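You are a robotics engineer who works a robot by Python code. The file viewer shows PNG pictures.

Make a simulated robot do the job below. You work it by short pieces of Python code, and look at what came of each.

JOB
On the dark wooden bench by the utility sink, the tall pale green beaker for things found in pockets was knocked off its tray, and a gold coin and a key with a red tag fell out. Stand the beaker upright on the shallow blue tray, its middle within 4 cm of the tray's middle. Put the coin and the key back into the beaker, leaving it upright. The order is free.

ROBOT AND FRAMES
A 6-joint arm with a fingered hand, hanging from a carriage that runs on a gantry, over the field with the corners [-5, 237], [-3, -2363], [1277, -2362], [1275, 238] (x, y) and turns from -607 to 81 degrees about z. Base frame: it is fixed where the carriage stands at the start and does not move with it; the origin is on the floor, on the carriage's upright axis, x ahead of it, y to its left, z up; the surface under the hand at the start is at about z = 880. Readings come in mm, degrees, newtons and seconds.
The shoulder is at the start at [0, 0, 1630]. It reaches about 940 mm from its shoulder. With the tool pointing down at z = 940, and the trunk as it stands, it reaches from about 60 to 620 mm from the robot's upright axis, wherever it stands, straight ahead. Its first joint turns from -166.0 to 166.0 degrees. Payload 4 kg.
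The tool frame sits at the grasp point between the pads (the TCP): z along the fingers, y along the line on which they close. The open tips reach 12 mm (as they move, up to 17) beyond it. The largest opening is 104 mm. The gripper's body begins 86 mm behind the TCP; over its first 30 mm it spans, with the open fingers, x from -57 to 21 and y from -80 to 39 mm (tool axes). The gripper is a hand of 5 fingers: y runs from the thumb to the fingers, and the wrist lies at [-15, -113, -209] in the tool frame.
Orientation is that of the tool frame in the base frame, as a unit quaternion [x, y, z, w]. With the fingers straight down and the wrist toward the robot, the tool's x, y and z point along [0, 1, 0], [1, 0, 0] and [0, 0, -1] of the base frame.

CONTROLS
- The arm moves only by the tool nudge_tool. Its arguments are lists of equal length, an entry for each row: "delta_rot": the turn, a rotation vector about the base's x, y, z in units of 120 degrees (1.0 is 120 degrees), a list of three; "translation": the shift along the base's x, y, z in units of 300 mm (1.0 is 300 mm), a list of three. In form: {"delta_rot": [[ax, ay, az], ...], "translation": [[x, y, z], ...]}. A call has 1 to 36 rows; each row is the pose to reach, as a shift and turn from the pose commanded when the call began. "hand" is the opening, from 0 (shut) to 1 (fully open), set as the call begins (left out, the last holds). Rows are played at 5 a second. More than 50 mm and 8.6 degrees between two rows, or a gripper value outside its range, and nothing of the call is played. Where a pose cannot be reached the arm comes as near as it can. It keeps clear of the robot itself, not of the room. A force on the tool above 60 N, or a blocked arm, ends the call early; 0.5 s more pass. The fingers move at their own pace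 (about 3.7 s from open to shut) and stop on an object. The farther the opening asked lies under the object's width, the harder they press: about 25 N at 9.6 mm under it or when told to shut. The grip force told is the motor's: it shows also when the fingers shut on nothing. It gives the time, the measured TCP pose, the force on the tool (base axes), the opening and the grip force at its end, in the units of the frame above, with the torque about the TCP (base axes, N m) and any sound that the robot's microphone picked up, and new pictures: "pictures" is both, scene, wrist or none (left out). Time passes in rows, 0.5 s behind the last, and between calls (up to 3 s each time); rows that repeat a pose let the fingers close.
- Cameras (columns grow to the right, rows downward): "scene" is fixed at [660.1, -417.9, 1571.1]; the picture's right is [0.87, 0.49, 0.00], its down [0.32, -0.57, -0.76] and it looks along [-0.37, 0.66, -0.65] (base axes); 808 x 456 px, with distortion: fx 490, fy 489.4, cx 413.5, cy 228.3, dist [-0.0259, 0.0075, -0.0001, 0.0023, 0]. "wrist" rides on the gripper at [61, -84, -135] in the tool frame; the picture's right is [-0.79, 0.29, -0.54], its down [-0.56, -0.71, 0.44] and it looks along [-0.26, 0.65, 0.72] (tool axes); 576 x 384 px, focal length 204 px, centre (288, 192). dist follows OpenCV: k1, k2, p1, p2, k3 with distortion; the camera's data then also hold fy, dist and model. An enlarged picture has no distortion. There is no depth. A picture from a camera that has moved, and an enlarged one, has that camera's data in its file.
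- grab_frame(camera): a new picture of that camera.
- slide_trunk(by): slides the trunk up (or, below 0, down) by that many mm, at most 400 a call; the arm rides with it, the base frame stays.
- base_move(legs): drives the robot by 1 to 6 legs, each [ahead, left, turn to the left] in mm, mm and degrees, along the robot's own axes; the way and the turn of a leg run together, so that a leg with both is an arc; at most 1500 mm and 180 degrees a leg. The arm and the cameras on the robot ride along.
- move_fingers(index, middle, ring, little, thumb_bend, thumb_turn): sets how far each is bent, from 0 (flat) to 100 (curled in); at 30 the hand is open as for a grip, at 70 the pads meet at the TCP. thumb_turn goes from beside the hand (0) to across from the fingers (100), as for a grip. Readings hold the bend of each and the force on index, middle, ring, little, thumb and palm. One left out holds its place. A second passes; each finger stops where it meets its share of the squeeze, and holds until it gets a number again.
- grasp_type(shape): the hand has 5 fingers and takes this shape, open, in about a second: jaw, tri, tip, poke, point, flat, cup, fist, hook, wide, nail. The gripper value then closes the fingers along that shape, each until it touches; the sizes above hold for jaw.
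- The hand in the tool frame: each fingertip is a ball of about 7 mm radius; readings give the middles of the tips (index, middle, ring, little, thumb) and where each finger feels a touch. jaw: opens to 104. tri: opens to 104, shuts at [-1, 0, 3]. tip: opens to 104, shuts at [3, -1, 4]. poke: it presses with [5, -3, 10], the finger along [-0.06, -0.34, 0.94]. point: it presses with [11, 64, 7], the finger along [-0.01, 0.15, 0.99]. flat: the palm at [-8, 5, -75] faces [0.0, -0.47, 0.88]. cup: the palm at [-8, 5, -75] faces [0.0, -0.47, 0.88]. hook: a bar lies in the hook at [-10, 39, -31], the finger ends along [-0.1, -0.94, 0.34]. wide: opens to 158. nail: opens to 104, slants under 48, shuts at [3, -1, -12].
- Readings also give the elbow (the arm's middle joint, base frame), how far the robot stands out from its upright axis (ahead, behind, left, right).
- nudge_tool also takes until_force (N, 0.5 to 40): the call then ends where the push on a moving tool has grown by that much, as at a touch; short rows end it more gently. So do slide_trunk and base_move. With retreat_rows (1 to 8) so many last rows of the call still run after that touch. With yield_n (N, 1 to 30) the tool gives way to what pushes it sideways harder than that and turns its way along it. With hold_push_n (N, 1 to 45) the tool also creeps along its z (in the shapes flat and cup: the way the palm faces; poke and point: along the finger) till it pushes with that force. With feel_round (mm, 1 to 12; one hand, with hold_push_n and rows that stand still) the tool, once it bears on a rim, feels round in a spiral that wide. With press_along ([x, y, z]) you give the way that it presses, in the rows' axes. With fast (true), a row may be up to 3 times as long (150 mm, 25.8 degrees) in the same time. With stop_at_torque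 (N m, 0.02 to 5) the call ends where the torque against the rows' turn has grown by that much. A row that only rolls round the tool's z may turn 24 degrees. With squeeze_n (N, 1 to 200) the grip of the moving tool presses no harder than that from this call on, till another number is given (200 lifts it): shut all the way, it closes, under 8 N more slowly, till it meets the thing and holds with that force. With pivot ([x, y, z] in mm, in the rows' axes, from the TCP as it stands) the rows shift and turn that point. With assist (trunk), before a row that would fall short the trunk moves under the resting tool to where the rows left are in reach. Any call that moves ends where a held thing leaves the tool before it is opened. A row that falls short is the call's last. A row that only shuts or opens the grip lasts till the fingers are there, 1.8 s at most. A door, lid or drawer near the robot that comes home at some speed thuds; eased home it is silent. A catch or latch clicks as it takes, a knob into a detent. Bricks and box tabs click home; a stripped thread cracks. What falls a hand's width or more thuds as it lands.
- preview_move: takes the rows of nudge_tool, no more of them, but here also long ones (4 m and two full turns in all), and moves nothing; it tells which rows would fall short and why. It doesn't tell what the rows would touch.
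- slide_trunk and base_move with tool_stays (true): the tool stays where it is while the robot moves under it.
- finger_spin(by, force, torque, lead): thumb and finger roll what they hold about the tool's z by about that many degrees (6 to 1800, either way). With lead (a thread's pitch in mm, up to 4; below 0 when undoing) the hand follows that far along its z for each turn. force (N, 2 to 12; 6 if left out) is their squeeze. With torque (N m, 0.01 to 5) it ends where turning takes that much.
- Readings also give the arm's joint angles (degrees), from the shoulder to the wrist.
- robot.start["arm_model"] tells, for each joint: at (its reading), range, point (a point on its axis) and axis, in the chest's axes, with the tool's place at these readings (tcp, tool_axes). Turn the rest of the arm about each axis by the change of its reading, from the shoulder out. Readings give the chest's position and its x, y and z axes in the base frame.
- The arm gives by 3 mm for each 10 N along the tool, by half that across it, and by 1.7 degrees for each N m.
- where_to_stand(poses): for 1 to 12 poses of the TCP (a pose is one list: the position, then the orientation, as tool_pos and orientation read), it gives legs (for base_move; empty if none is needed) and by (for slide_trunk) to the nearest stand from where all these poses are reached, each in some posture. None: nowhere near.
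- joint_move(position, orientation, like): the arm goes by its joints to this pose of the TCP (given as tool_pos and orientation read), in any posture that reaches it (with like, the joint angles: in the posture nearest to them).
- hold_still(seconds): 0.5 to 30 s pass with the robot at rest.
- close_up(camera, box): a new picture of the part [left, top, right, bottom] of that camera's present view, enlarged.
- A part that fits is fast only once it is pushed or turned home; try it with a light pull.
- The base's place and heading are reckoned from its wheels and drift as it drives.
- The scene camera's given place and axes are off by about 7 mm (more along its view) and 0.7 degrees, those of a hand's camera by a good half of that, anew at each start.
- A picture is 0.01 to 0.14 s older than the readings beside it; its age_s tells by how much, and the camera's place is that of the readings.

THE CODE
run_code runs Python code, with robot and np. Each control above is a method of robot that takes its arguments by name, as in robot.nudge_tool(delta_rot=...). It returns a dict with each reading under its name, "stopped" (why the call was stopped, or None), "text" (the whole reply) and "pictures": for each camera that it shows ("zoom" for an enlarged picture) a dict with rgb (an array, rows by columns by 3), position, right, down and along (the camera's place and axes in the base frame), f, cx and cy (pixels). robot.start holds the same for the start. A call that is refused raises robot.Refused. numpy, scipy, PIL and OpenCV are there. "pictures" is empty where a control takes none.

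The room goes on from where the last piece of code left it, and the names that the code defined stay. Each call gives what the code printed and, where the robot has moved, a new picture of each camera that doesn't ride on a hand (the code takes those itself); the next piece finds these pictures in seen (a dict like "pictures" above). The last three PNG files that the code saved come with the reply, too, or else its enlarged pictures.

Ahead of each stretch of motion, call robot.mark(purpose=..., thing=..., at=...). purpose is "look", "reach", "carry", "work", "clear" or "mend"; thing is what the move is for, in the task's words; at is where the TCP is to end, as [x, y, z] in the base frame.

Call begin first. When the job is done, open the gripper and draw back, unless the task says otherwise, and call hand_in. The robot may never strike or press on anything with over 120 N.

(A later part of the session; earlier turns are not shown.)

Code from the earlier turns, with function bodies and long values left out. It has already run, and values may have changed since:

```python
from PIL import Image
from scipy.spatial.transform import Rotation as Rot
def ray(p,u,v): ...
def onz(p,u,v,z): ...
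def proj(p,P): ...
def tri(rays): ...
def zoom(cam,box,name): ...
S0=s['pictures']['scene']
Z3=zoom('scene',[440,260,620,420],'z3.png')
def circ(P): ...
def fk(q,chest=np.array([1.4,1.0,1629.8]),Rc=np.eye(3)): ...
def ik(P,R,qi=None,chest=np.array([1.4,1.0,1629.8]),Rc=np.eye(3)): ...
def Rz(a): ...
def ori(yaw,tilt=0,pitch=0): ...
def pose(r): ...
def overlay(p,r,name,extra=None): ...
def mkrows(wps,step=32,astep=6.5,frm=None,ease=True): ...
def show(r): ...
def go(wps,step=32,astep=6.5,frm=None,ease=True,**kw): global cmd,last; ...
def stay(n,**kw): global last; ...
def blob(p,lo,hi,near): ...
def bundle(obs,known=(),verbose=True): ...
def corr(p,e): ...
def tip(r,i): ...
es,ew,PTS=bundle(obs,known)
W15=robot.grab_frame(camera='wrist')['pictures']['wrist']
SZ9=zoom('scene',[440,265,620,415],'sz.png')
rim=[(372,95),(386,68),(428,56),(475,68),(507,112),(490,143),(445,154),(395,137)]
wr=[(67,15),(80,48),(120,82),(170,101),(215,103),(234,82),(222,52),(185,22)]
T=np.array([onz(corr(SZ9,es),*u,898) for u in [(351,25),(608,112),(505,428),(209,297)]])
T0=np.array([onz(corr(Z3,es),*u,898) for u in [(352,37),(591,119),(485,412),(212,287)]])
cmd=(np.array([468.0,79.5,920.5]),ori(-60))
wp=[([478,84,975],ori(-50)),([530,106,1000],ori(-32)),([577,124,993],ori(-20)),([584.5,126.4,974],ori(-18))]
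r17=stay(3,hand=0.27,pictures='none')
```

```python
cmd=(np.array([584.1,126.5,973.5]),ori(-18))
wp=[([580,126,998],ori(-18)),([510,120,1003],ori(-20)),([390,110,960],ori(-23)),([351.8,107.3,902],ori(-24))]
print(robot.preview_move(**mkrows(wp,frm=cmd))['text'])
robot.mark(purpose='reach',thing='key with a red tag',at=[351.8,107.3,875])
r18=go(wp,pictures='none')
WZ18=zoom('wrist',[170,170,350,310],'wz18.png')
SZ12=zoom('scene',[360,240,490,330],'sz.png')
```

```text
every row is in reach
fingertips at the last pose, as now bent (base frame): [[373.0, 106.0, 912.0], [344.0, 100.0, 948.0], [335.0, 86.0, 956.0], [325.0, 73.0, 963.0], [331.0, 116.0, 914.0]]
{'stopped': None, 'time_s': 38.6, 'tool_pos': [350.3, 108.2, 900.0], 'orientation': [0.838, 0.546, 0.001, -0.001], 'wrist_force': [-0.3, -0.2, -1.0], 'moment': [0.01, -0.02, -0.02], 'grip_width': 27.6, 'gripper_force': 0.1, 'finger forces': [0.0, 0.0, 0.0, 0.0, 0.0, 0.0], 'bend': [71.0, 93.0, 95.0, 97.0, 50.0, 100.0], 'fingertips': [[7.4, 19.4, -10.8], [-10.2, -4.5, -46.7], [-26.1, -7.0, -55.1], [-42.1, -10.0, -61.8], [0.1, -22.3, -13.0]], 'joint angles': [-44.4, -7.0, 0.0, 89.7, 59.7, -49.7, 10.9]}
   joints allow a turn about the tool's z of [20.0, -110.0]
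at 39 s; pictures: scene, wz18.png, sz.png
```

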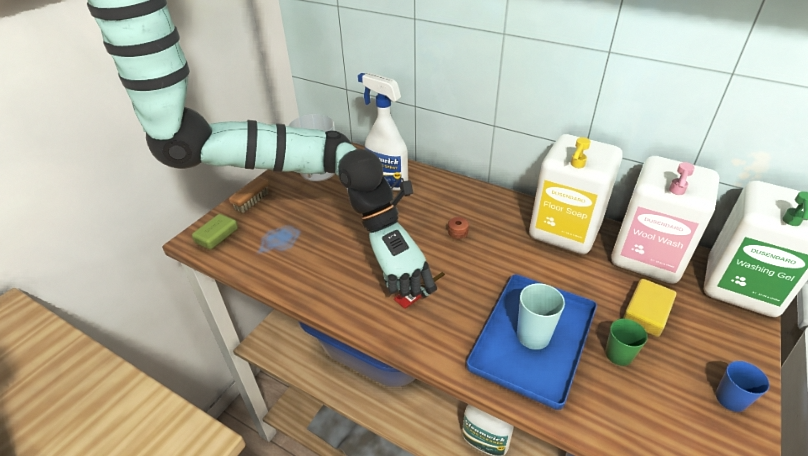

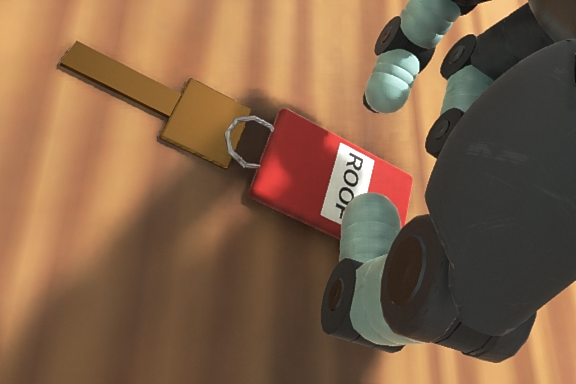

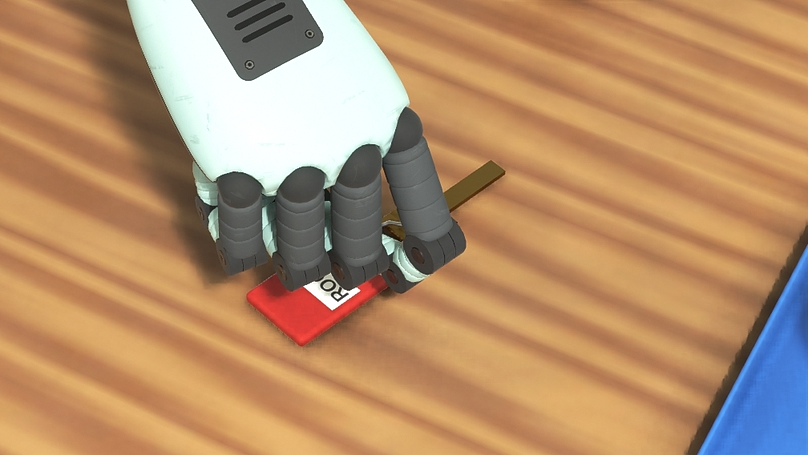

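```python
p=corr(WZ18,ew)
t3=onz(p,283,108,884.5);t2=onz(p,413,176,884.5);t4=onz(p,251,192,884.5);print(t3,t2,t4,'centre',(t2+t4)/2,np.linalg.norm(t3-t4),np.linalg.norm(t3-t2),np.degrees(np.arctan2(*(t3-t2)[[1,0]])))
print('ktip',onz(p,68,52,882.3),'mid',(tip(r18,0)+tip(r18,4))/2)
```

```text
[373.82 128.77 884.5 ] [357.43  77.07 884.5 ] [344.87 138.54 884.5 ] centre [351.15 107.81 884.5 ] 30.55423491845323 54.228175728543306 72.40666606647422
ktip [378.77 193.31 882.3 ] mid [350.48 112.18 911.91]
at 39 s; pictures: none, as the robot has not moved
```

```python
cmd=(np.array([350.5,108.1,900.3]),ori(-24))
r19=go([([352.2,108.1,879],ori(-24))],step=6,hand=0.395,pictures='none')
r20=stay(5,hold_push_n=3,pictures='none')
WZ20=zoom('wrist',[170,150,350,310],'wz18.png')
SZ12=zoom('scene',[360,240,490,330],'sz.png')
```

```text
{'stopped': None, 'time_s': 40.3, 'tool_pos': [352.9, 107.3, 880.1], 'orientation': [0.838, 0.546, 0.001, -0.001], 'wrist_force': [0.3, 0.2, -0.4], 'moment': [-0.01, 0.0, 0.0], 'grip_width': 40.7, 'gripper_force': 0.1, 'finger forces': [0.0, 0.0, 0.1, 0.0, 0.1, 0.1], 'bend': [64.0, 93.0, 95.0, 97.0, 42.0, 100.0], 'fingertips': [[7.6, 26.6, -11.7], [-10.2, -4.5, -46.7], [-26.1, -7.0, -55.1], [-42.1, -10.0, -61.8], [0.1, -29.6, -12.9]], 'joint angles': [-43.0, -6.5, 0.0, 85.2, 54.8, -47.5, 15.6]}
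   joints allow a turn about the tool's z of [30.0, -240.0]
{'stopped': None, 'time_s': 41.6, 'tool_pos': [353.1, 107.4, 874.0], 'orientation': [0.838, 0.546, 0.001, -0.001], 'wrist_force': [-0.6, -0.6, 1.4], 'moment': [0.01, -0.01, -0.01], 'grip_width': 40.8, 'gripper_force': 0.0, 'finger forces': [0.8, 0.1, 0.0, 0.0, 0.4, 0.1], 'bend': [65.0, 93.0, 95.0, 97.0, 42.0, 100.0], 'fingertips': [[7.6, 26.6, -11.7], [-10.2, -4.5, -46.7], [-26.1, -7.0, -55.1], [-42.1, -10.0, -61.8], [0.1, -29.6, -12.9]], 'joint angles': [-42.8, -6.4, 0.0, 84.1, 53.7, -46.8, 16.9]}
   mean force [-0.03, 0.15, -0.02]
   touch [[12.6, 23.5, -4.6], None, None, None, [5.0, -24.7, -5.0]]
   joints allow a turn about the tool's z of [30.0, -230.0]
at 42 s; pictures: scene, wz18.png, sz.png
```

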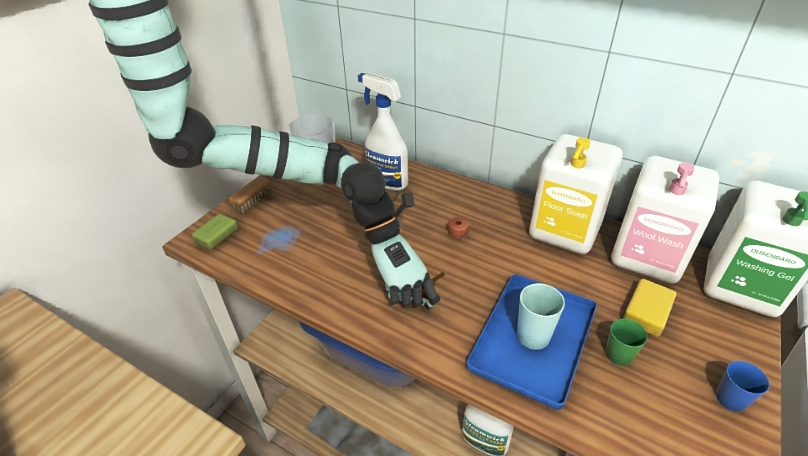

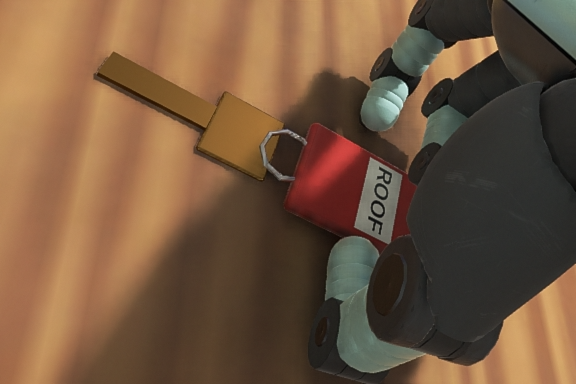

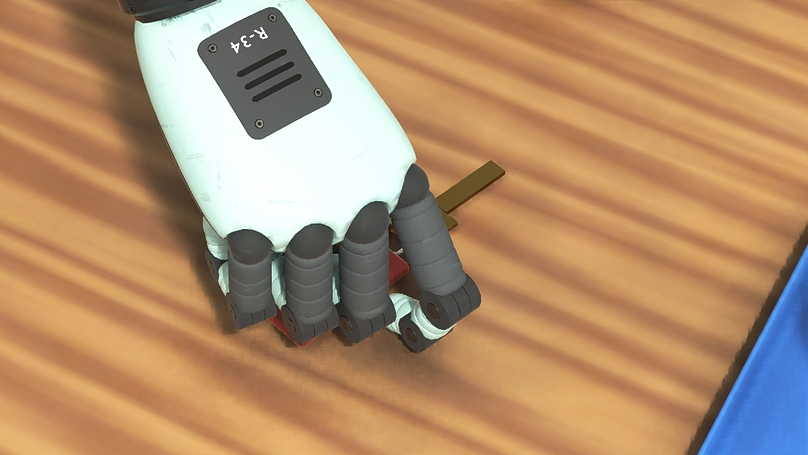

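```python
r21=stay(8,hand=0,squeeze_n=7,hold_push_n=3,pictures='none')
WZ21=zoom('wrist',[170,150,350,310],'wz18.png')
if 18<r21['grip_width']<33 and r21['gripper_force']>5:
    robot.mark(purpose='carry',thing='key with a red tag',at=[590,125,1000])
    P=np.array(r21['tool_pos']);cmd=(P-[0,0,1.2],ori(-24))
    r22=go([([P[0],P[1],915],ori(-24))],step=8,pictures='none')
    WZ22=zoom('wrist',[170,150,350,310],'wz22.png')
SZ12=zoom('scene',[360,230,490,320],'sz.png')
```

```text
{'stopped': None, 'time_s': 44.2, 'tool_pos': [354.0, 108.2, 873.3], 'orientation': [0.838, 0.546, 0.001, -0.001], 'wrist_force': [0.2, 0.3, 4.0], 'moment': [0.03, 0.01, 0.01], 'grip_width': 27.8, 'gripper_force': 4.9, 'finger forces': [4.8, 0.1, 0.0, 0.0, 5.2, 0.0], 'bend': [71.0, 98.0, 100.0, 100.0, 50.0, 100.0], 'fingertips': [[7.9, 18.0, -11.6], [-9.9, -2.8, -55.6], [-26.8, -6.3, -61.6], [-42.3, -7.7, -68.1], [1.1, -21.8, -13.9]], 'joint angles': [-42.7, -6.4, 0.0, 84.1, 53.5, -46.8, 17.0]}
   mean force [0.51, -0.28, 3.53]
   touch [[6.7, 14.5, -10.1], None, None, None, [2.5, -17.0, -9.9]]
   joints allow a turn about the tool's z of [30.0, -230.0]
at 44 s; pictures: scene, wz18.png, sz.png
```

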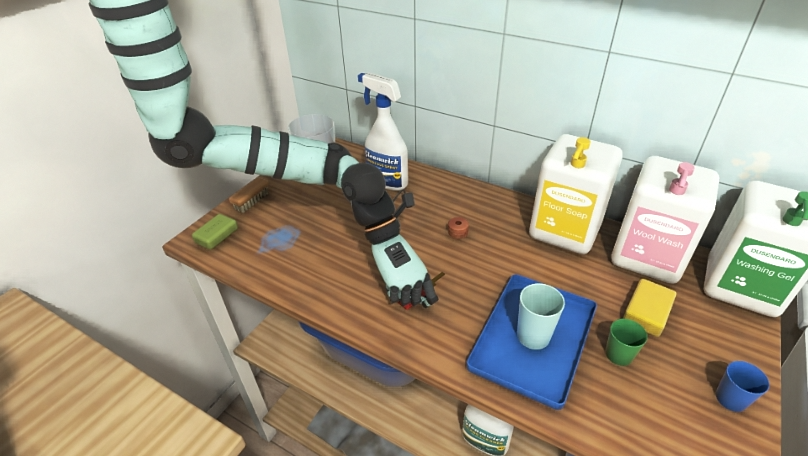

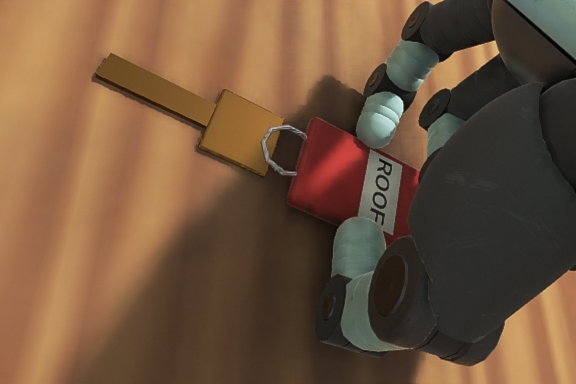

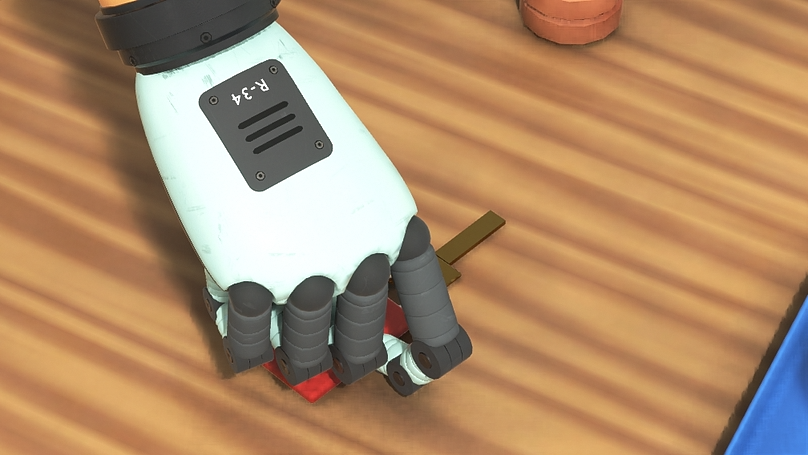

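```python
robot.mark(purpose='carry',thing='key with a red tag',at=[590,125,1000])
P=np.array(r21['tool_pos']);cmd=(P-[0,0,1.2],ori(-24))
r22=go([([P[0],P[1],920],ori(-24))],step=8,pictures='none')
WZ22=zoom('wrist',[170,150,350,310],'wz22.png')
SZ12=zoom('scene',[360,230,490,320],'sz.png')
```

```text
{'stopped': None, 'time_s': 46.3, 'tool_pos': [354.2, 107.8, 922.4], 'orientation': [0.838, 0.546, 0.001, -0.001], 'wrist_force': [-0.8, -0.2, -0.3], 'moment': [0.0, -0.02, 0.01], 'grip_width': 25.2, 'gripper_force': 6.7, 'finger forces': [7.1, 0.0, 0.1, 0.0, 6.8, 0.1], 'bend': [71.0, 100.0, 100.0, 100.0, 50.0, 100.0], 'fingertips': [[8.1, 17.7, -12.4], [-9.4, -1.7, -58.6], [-26.8, -3.8, -65.1], [-42.1, -7.7, -70.2], [0.5, -22.6, -12.5]], 'joint angles': [-44.4, -6.6, 0.0, 93.7, 64.6, -51.8, 4.6]}
   touch [[2.3, 15.0, -5.5], None, None, None, [1.0, -17.3, -6.4]]
   joints allow a turn about the tool's z of [10.0, -100.0]
at 46 s; pictures: scene, wz22.png, sz.png
```

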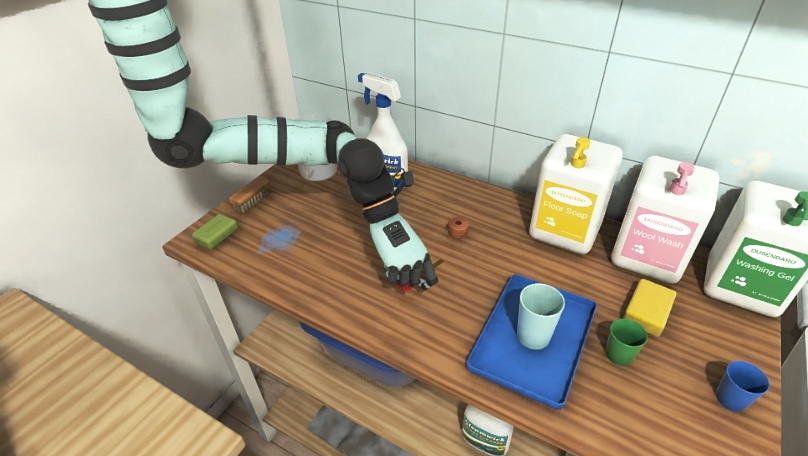

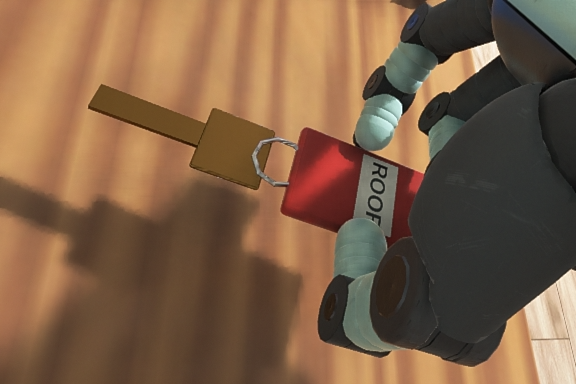

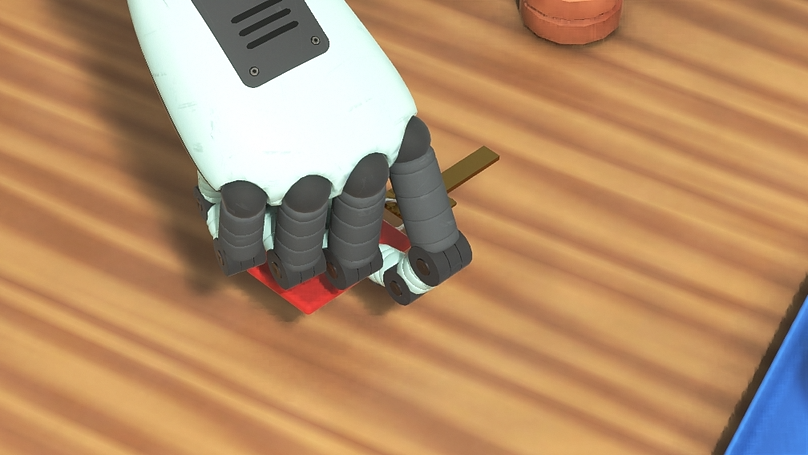

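```python
P,R=pose(r22)
X,e=tri([ray(corr(WZ22,ew),95,96),ray(corr(SZ12,es),492,151)]);print(X,e,R.T@(X-P))
KT=R.T@(X-P);G=np.array([3.5,-1.5,-7.5]);print(np.linalg.norm(KT-G))
kd=(KT-G)/np.linalg.norm(KT-G);print(kd)
ch=np.array([0,0,1560.5])
for yaw in (45,55,65,75):
  for t in (55,65,75):
    Rr=ori(yaw,t);q,er=ik(np.array([583,130,1000]),Rr,chest=ch);q2,er2=ik(np.array([583,130,1085]),Rr,chest=ch)
    print(yaw,t,q,round(er,1),q2,round(er2,1),'key',Rr@kd,'cam',Rr@[61,-84,-135],'wrist',Rr@[-15,-113,-209])
```

```text
[374.72 193.28 915.97] [np.float64(0.5891746881075935), np.float64(0.589174688107496)] [ 86.47 -15.76   6.68]
85.3698396130972
[ 0.97 -0.17  0.17]
45 55 [-28.24  11.29   0.    73.3   29.38 -22.57 -64.17] 0.0 [-29.14  10.79   0.    89.6   35.05 -35.95 -73.84] 0.0 key [-0.42  0.18 -0.89] cam [-162.33   43.54   27.46] wrist [-194.88   35.07  132.16]
45 65 [-31.92  12.13   0.    66.3   35.33 -10.37 -67.24] 0.0 [-32.48  10.01   0.    85.14  39.01 -23.76 -77.76] 0.0 key [-0.3   0.07 -0.95] cam [-164.14   45.35    1.77] wrist [-209.36   49.55  101.92]
45 75 [-34.79  14.63   0.    55.78  40.8    2.86 -67.9 ] 0.0 [-34.94  10.05   0.    78.86  41.83 -11.11 -80.1 ] 0.0 key [-0.18 -0.05 -0.98] cam [-162.77   43.97  -23.98] wrist [-219.91   60.1    68.58]
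55 55 [-21.23   7.65   0.    78.21  13.16 -23.23 -66.09] 0.0 [-21.76   7.03   0.    94.12  16.01 -38.02 -70.59] 0.0 key [-0.44  0.1  -0.89] cam [-167.43   14.69   27.46] wrist [-198.01    0.7   132.16]
55 65 [-24.86   7.22   0.    73.18  19.24 -10.68 -70.98] 0.0 [-25.27   5.35   0.    90.88  21.46 -25.53 -76.74] 0.0 key [-0.31  0.01 -0.95] cam [-169.52   16.16    1.77] wrist [-214.78   12.45  101.92]
55 75 [-27.72   8.24   0.    65.42  24.22   2.97 -74.07] 0.0 [-27.85   4.62   0.    85.79  24.92 -12.3  -81.02] 0.0 key [-0.17 -0.08 -0.98] cam [-167.93   15.04  -23.98] wrist [-227.     21.     68.58]
65 55 [-13.02   6.3    0.    79.94  -4.45 -23.5  -67.48] 0.0 [-12.82   5.66   0.    95.73  -5.45 -38.6  -65.95] 0.0 key [-0.45  0.03 -0.89] cam [-167.43  -14.61   27.46] wrist [-195.12  -33.7   132.16]
65 65 [-16.07   4.84   0.    76.27   1.27 -10.83 -74.12] 0.0 [-16.1    3.02   0.    93.56   1.43 -26.3  -74.5 ] 0.0 key [-0.31 -0.04 -0.95] cam [-169.75  -13.53    1.77] wrist [-213.68  -25.04  101.92]
65 75 [-18.43   4.9    0.    70.     5.36   3.11 -79.42] 0.0 [-18.47   1.59   0.    89.35   5.53 -12.86 -80.94] 0.0 key [-0.15 -0.11 -0.98] cam [-167.99  -14.35  -23.98] wrist [-227.2   -18.74   68.58]
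75 55 [ -4.74   7.37   0.    78.51 -22.13 -23.45 -68.9 ] 0.0 [ -3.91   6.97   0.    94.37 -26.78 -37.53 -61.43] 0.0 key [-0.45 -0.05 -0.89] cam [-162.35  -43.46   27.46] wrist [-186.31  -67.07  132.16]
75 65 [ -6.71   5.19   0.    75.74 -17.27 -11.08 -77.18] 0.0 [ -6.31   3.43   0.    93.17 -19.33 -25.96 -72.01] 0.0 key [-0.29 -0.09 -0.95] cam [-164.82  -42.8     1.77] wrist [-206.09  -61.77  101.92]
75 75 [ -8.13   4.7    0.    70.14 -14.52   2.75 -84.69] 0.0 [ -8.04   1.4    0.    89.58 -14.98 -12.87 -80.59] 0.0 key [-0.13 -0.14 -0.98] cam [-162.95  -43.3   -23.98] wrist [-220.5   -57.9    68.58]
at 46 s; pictures: none, as the robot has not moved
```

```python
Rk=ori(50,58);d=Rk@kd;h=d[:2]/np.linalg.norm(d[:2]);BK=np.array([582.7,130.5])
Gf=np.r_[BK-19*h,996];Pf=Gf-Rk@G;print(Pf,Pf+Rk@KT,d)
cmd=(np.array([354.1,107.9,922.0]),ori(-24))
rv=Rot.from_matrix(Rk@cmd[1].T).as_rotvec();Ri=lambda f:Rot.from_rotvec(rv*f).as_matrix()@cmd[1]
wp=[([400,112,995],Ri(.3)),([515,120,1068],Ri(.78)),(Pf+[0,0,80],Rk)]
rows=mkrows(wp,frm=cmd,step=22,astep=6)
for t,a in zip(rows['translation'],rows['delta_rot']):
    print(cmd[0]+np.array(t)*300+Rot.from_rotvec(np.radians(np.array(a)*120)).as_matrix()@cmd[1]@KT,end=' ')
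pv=robot.preview_move(**rows)['text'];print(pv)
if pv.startswith('every'):
    robot.mark(purpose='carry',thing='key with a red tag',at=Pf.tolist())
    r23=go(wp,step=22,astep=6,pictures='none')
    WZ23=zoom('wrist',[100,140,350,310],'wz22.png')
    SZ13=zoom('scene',[460,220,630,360],'sz.png')
```

```text
[608.23 121.15 994.99] [567.33 134.89 918.13] [-0.39  0.11 -0.91]
[375.68 194.16 921.47] [378.05 195.26 933.14] [381.44 195.53 943.77] [385.87 194.99 953.1 ] [391.36 193.64 960.88] [397.93 191.58 967.61] [405.64 188.87 974.37] [414.59 185.49 980.95] [424.92 181.44 987.08] [436.81 176.7  992.47] [450.49 171.27 996.74] [466.33 165.12 999.31] [484.85 158.27 999.54] [504.93 151.75 999.4 ] [525.66 145.73 999.25] [546.86 140.06 998.86] [560.84 136.51 998.41] [567.33 134.89 998.13] every row is in reach
fingertips at the last pose, as now bent (base frame): [[608.0, 144.0, 1075.0], [572.0, 147.0, 1114.0], [573.0, 144.0, 1132.0], [575.0, 139.0, 1149.0], [585.0, 111.0, 1082.0]]
{'stopped': None, 'time_s': 50.3, 'tool_pos': [606.1, 120.5, 1073.5], 'orientation': [0.298, 0.821, -0.167, 0.457], 'wrist_force': [-1.0, 0.5, 0.1], 'moment': [-0.04, -0.02, 0.01], 'grip_width': 25.2, 'gripper_force': 7.1, 'finger forces': [7.0, 0.1, 0.0, 0.0, 7.0, 0.1], 'bend': [71.0, 100.0, 100.0, 100.0, 50.0, 100.0], 'fingertips': [[8.1, 17.7, -12.4], [-9.4, -1.7, -58.6], [-26.8, -3.8, -65.1], [-42.1, -7.7, -70.2], [0.5, -22.6, -12.5]], 'joint angles': [-23.7, 11.0, 0.0, 85.7, 23.6, -31.1, -72.6]}
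   touch [[3.0, 15.1, -5.3], None, None, None, [0.0, -17.6, -6.6]]
   joints allow a turn about the tool's z of [70.0, -80.0]
at 50 s; pictures: scene, wz22.png, sz.png
```

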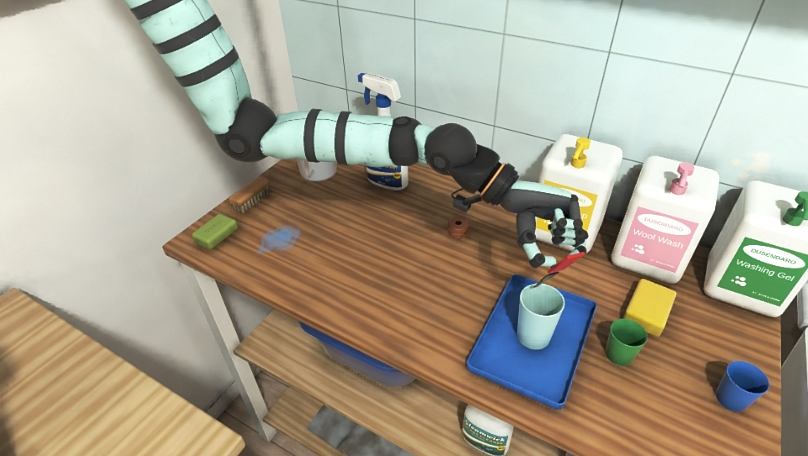

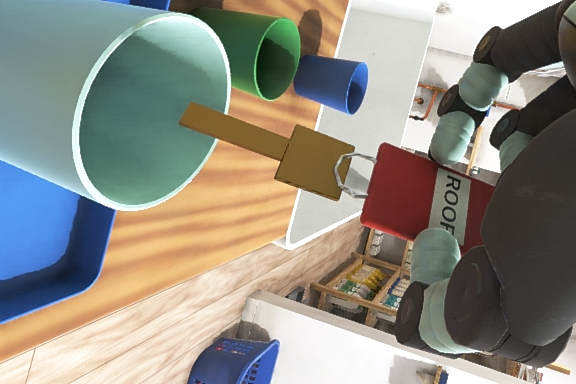

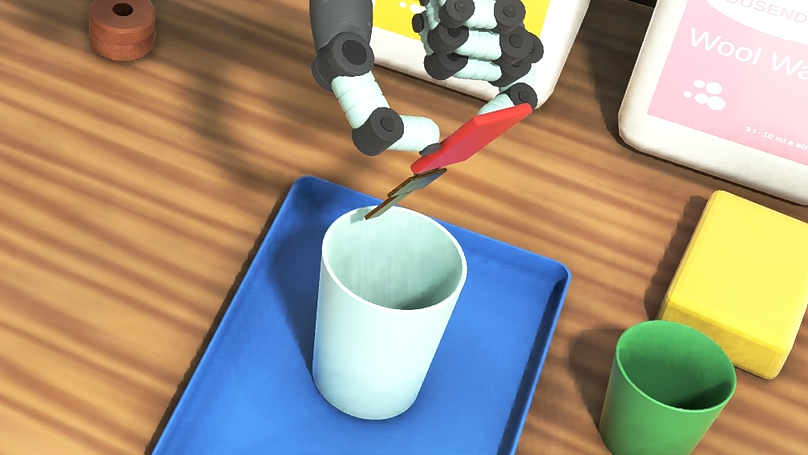

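```python
X,e=tri([ray(corr(WZ23,ew),186,114),ray(corr(SZ13,es),373,215)]);print('tip',X,e)
wr=[(73,140),(85,85),(120,32),(170,13),(215,35),(230,90),(215,148),(175,195),(125,210),(85,185)]
cc=circ(np.array([onz(corr(WZ23,ew),*u,980.5) for u in wr]));print(cc)
if np.linalg.norm(X[:2]-BK)<21:
    r24=go([(Pf+[1.5,0,1],Rk)],step=16,pictures='none')
    WZ24=zoom('wrist',[100,140,350,310],'wz22.png')
    SZ14=zoom('scene',[460,220,630,360],'sz.png')
```

```text
tip [567.62 135.06 997.56] [np.float64(0.04854489138114359), np.float64(0.04854489138134167)]
(array([581.49, 131.81,  34.66]), array([-0.24, -0.19,  0.95,  0.07, -0.54, -0.38,  0.54,  0.31, -0.22, -0.29]))
{'stopped': None, 'time_s': 51.9, 'tool_pos': [607.8, 120.2, 995.9], 'orientation': [0.3, 0.82, -0.167, 0.458], 'wrist_force': [0.1, -1.1, -0.8], 'moment': [-0.01, 0.0, -0.06], 'grip_width': 25.2, 'gripper_force': 6.7, 'finger forces': [6.4, 0.0, 0.0, 0.1, 6.3, 0.0], 'bend': [71.0, 100.0, 100.0, 100.0, 50.0, 100.0], 'fingertips': [[8.1, 17.7, -12.4], [-10.4, -1.3, -59.8], [-26.0, -4.3, -66.3], [-42.1, -7.7, -70.2], [0.5, -22.6, -12.5]], 'joint angles': [-23.0, 12.5, 0.0, 69.3, 20.4, -17.2, -66.4]}
   touch [[3.2, 14.9, -4.3], None, None, None, [0.0, -16.9, -5.3]]
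   joints allow a turn about the tool's z of [40.0, -100.0]
at 52 s; pictures: scene, wz22.png, sz.png
```

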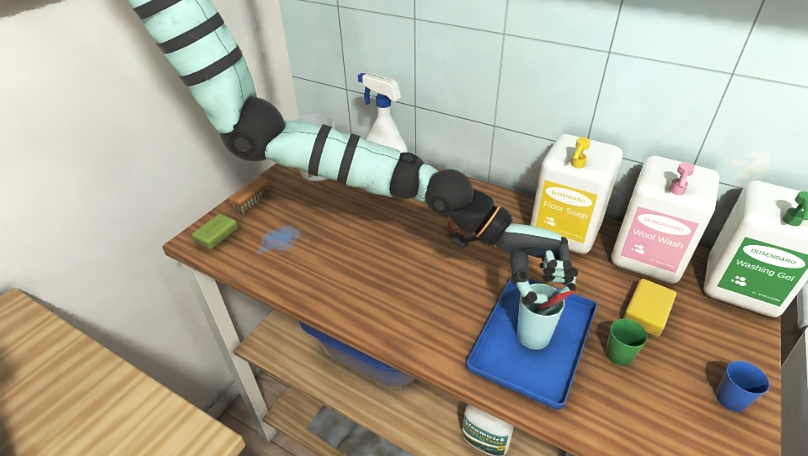

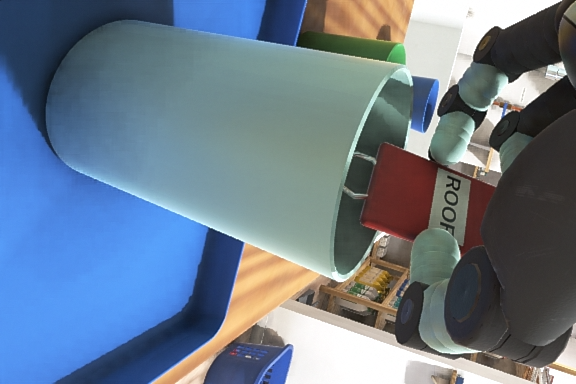

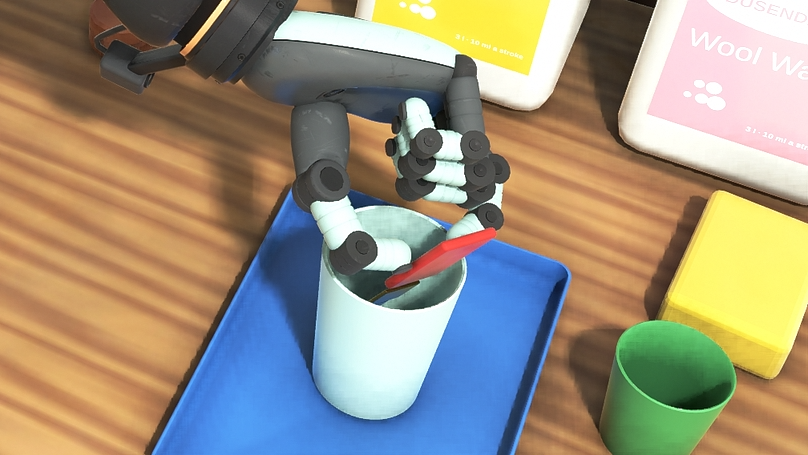

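```python
robot.mark(purpose='clear',thing='key with a red tag',at=r24['tool_pos'])
r25=stay(3,hand=0.42,pictures='none')
WZ25=zoom('wrist',[100,140,350,310],'wz22.png')
SZ15=zoom('scene',[460,220,630,360],'sz.png')
```

```text
{'stopped': None, 'time_s': 53.5, 'tool_pos': [607.6, 120.2, 996.0], 'orientation': [0.3, 0.82, -0.167, 0.458], 'wrist_force': [0.2, 0.4, -1.3], 'moment': [-0.01, 0.03, -0.02], 'grip_width': 41.8, 'gripper_force': 0.0, 'finger forces': [0.0, 0.0, 0.0, 0.0, 0.1, 0.0], 'bend': [63.0, 93.0, 95.0, 96.0, 40.0, 100.0], 'fingertips': [[7.8, 28.0, -12.2], [-10.0, -4.0, -46.9], [-26.0, -6.9, -54.5], [-42.3, -10.2, -62.1], [0.7, -30.2, -13.6]], 'joint angles': [-23.0, 12.5, 0.0, 69.4, 20.4, -17.3, -66.4]}
   mean force [0.04, 0.13, -0.15]
   joints allow a turn about the tool's z of [40.0, -100.0]
at 54 s; pictures: scene, wz22.png, sz.png
```

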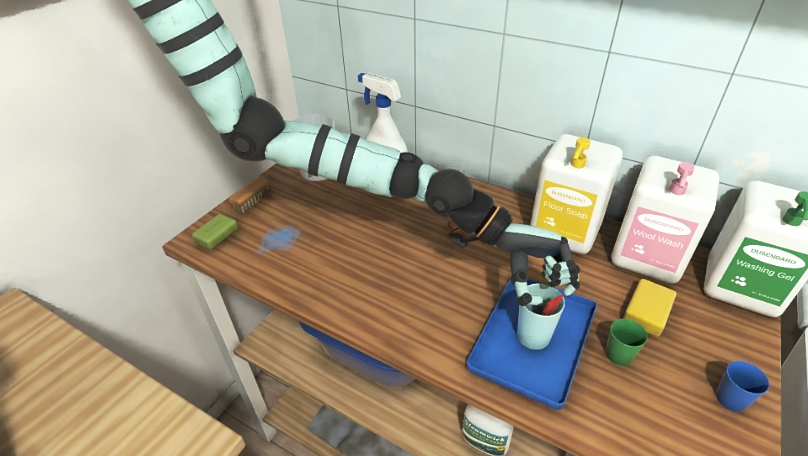

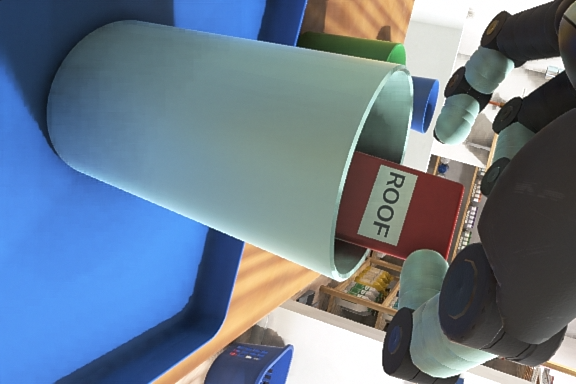

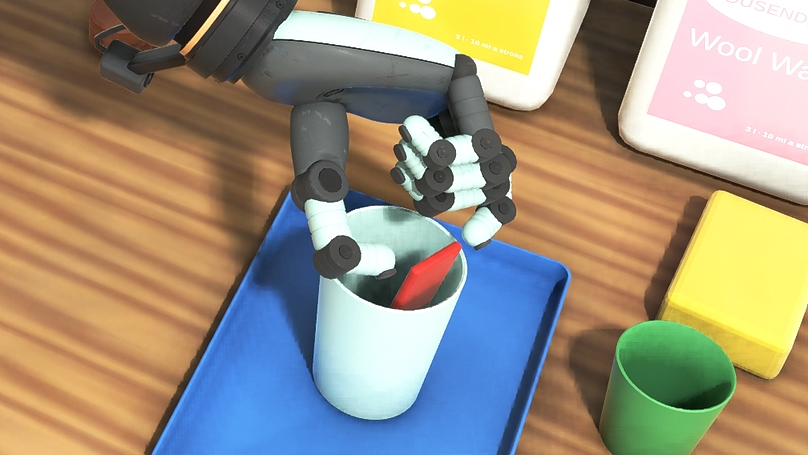

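```python
cmd=(np.array([607.7,120.2,996.0]),Rk)
robot.mark(purpose='clear',thing='tall pale green beaker',at=[632,115,1125])
pv=robot.preview_move(**mkrows([([604,119,1035],Rk),([632,115,1125],ori(20))],frm=cmd))['text'];print(pv)
if pv.startswith('every'):
    r26=go([([604,119,1035],Rk)],step=22,pictures='none')
    r27=go([([632,115,1125],ori(20))],hand=1,pictures='wrist')
    W27=r27['pictures']['wrist'];u,v=proj(W27,[582,131,950])[0];print(u,v)
    WZ27=zoom('wrist',[int(u-66),int(v-44),int(u+66),int(v+44)],'wz22.png')
    SZ16=zoom('scene',[440,250,630,415],'sz.png')
```

```text
every row is in reach
fingertips at the last pose, as now bent (base frame): [[656.0, 132.0, 1137.0], [633.0, 105.0, 1172.0], [635.0, 89.0, 1180.0], [638.0, 72.0, 1187.0], [604.0, 106.0, 1138.0]]
{'stopped': None, 'time_s': 54.6, 'tool_pos': [604.0, 120.6, 1036.1], 'orientation': [0.299, 0.822, -0.166, 0.456], 'wrist_force': [1.2, -0.9, 0.7], 'moment': [0.02, 0.0, 0.01], 'grip_width': 41.8, 'gripper_force': 0.1, 'finger forces': [0.1, 0.0, 0.0, 0.0, 0.0, 0.0], 'bend': [63.0, 93.0, 95.0, 96.0, 40.0, 100.0], 'fingertips': [[7.8, 28.0, -12.2], [-10.0, -4.0, -46.9], [-26.0, -6.9, -54.5], [-42.3, -10.2, -62.1], [0.7, -30.2, -13.6]], 'joint angles': [-23.4, 10.6, 0.0, 79.1, 21.8, -24.7, -69.4]}
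   joints allow a turn about the tool's z of [50.0, -90.0]
{'stopped': None, 'time_s': 57.5, 'tool_pos': [632.1, 115.7, 1125.0], 'orientation': [0.574, 0.819, 0.001, 0.001], 'wrist_force': [-0.5, 0.1, 0.4], 'moment': [-0.02, -0.01, 0.01], 'grip_width': 103.7, 'gripper_force': 0.0, 'finger forces': [0.1, 0.0, 0.0, 0.1, 0.0, 0.0], 'bend': [30.0, 93.0, 95.0, 96.0, 30.0, 98.0], 'fingertips': [[11.1, 58.8, 3.4], [-10.0, -4.0, -46.9], [-26.0, -6.9, -54.5], [-42.3, -10.2, -62.1], [-0.2, -60.0, 2.0]], 'joint angles': [-1.8, 31.7, 0.0, 78.8, -35.8, -71.4, 19.7]}
   joints allow a turn about the tool's z of [0.0, -50.0]
181.7847912725809 289.69636471017816
at 57 s; pictures: scene, wz22.png, sz.png
```

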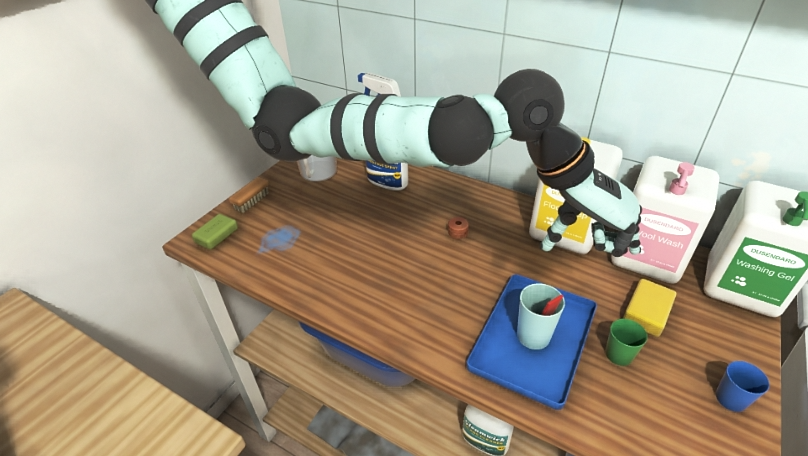

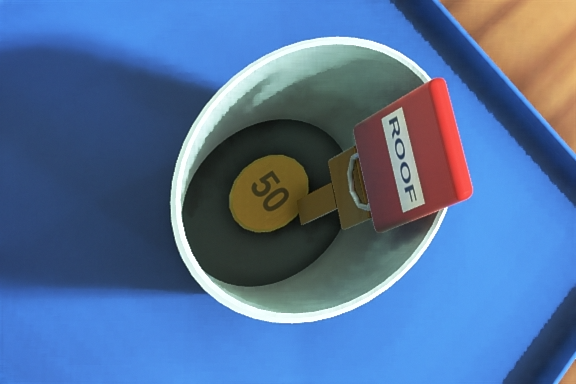

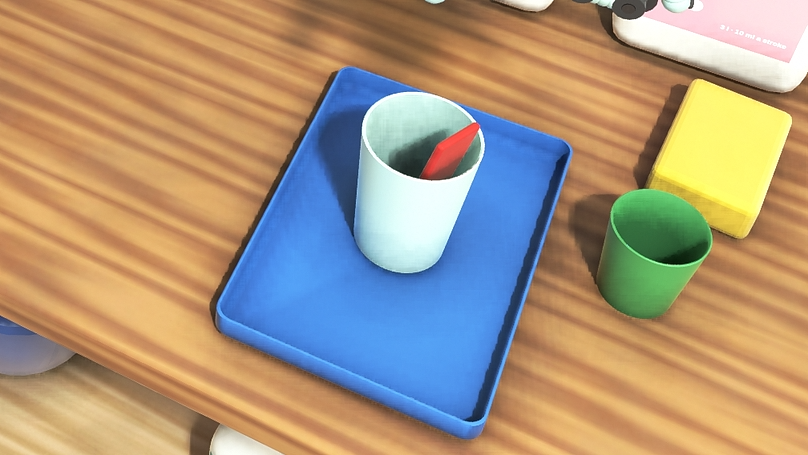

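```python
p=corr(SZ16,es)
T=np.array([onz(p,*u,898) for u in [(343,64),(575,142),(481,429),(214,311)]])
c,_=circ(np.array([onz(p,*u,980.5) for u in [(361,128),(375,102),(412,92),(455,103),(485,143),(470,170),(428,181),(383,166)]]))
print(T.mean(0),c,np.linalg.norm(T.mean(0)[:2]-c[:2]))
SF=robot.grab_frame(camera='scene')['pictures']['scene']
Image.fromarray(np.vstack([S0['rgb'],SF['rgb']])).save('cmp.png')
```

```text
[584.62 130.81 898.  ] [582.65 129.49  34.94] 2.3800159062102875
at 57 s; pictures: cmp.png
```

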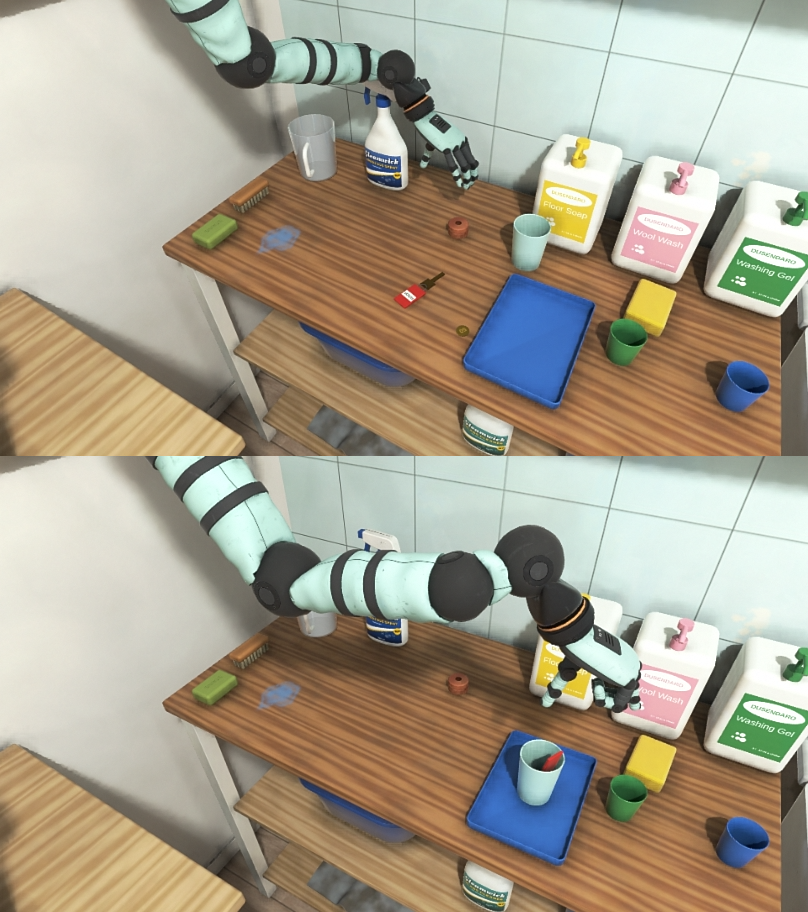

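Request:
hand_in()

```text
Handed in.
```

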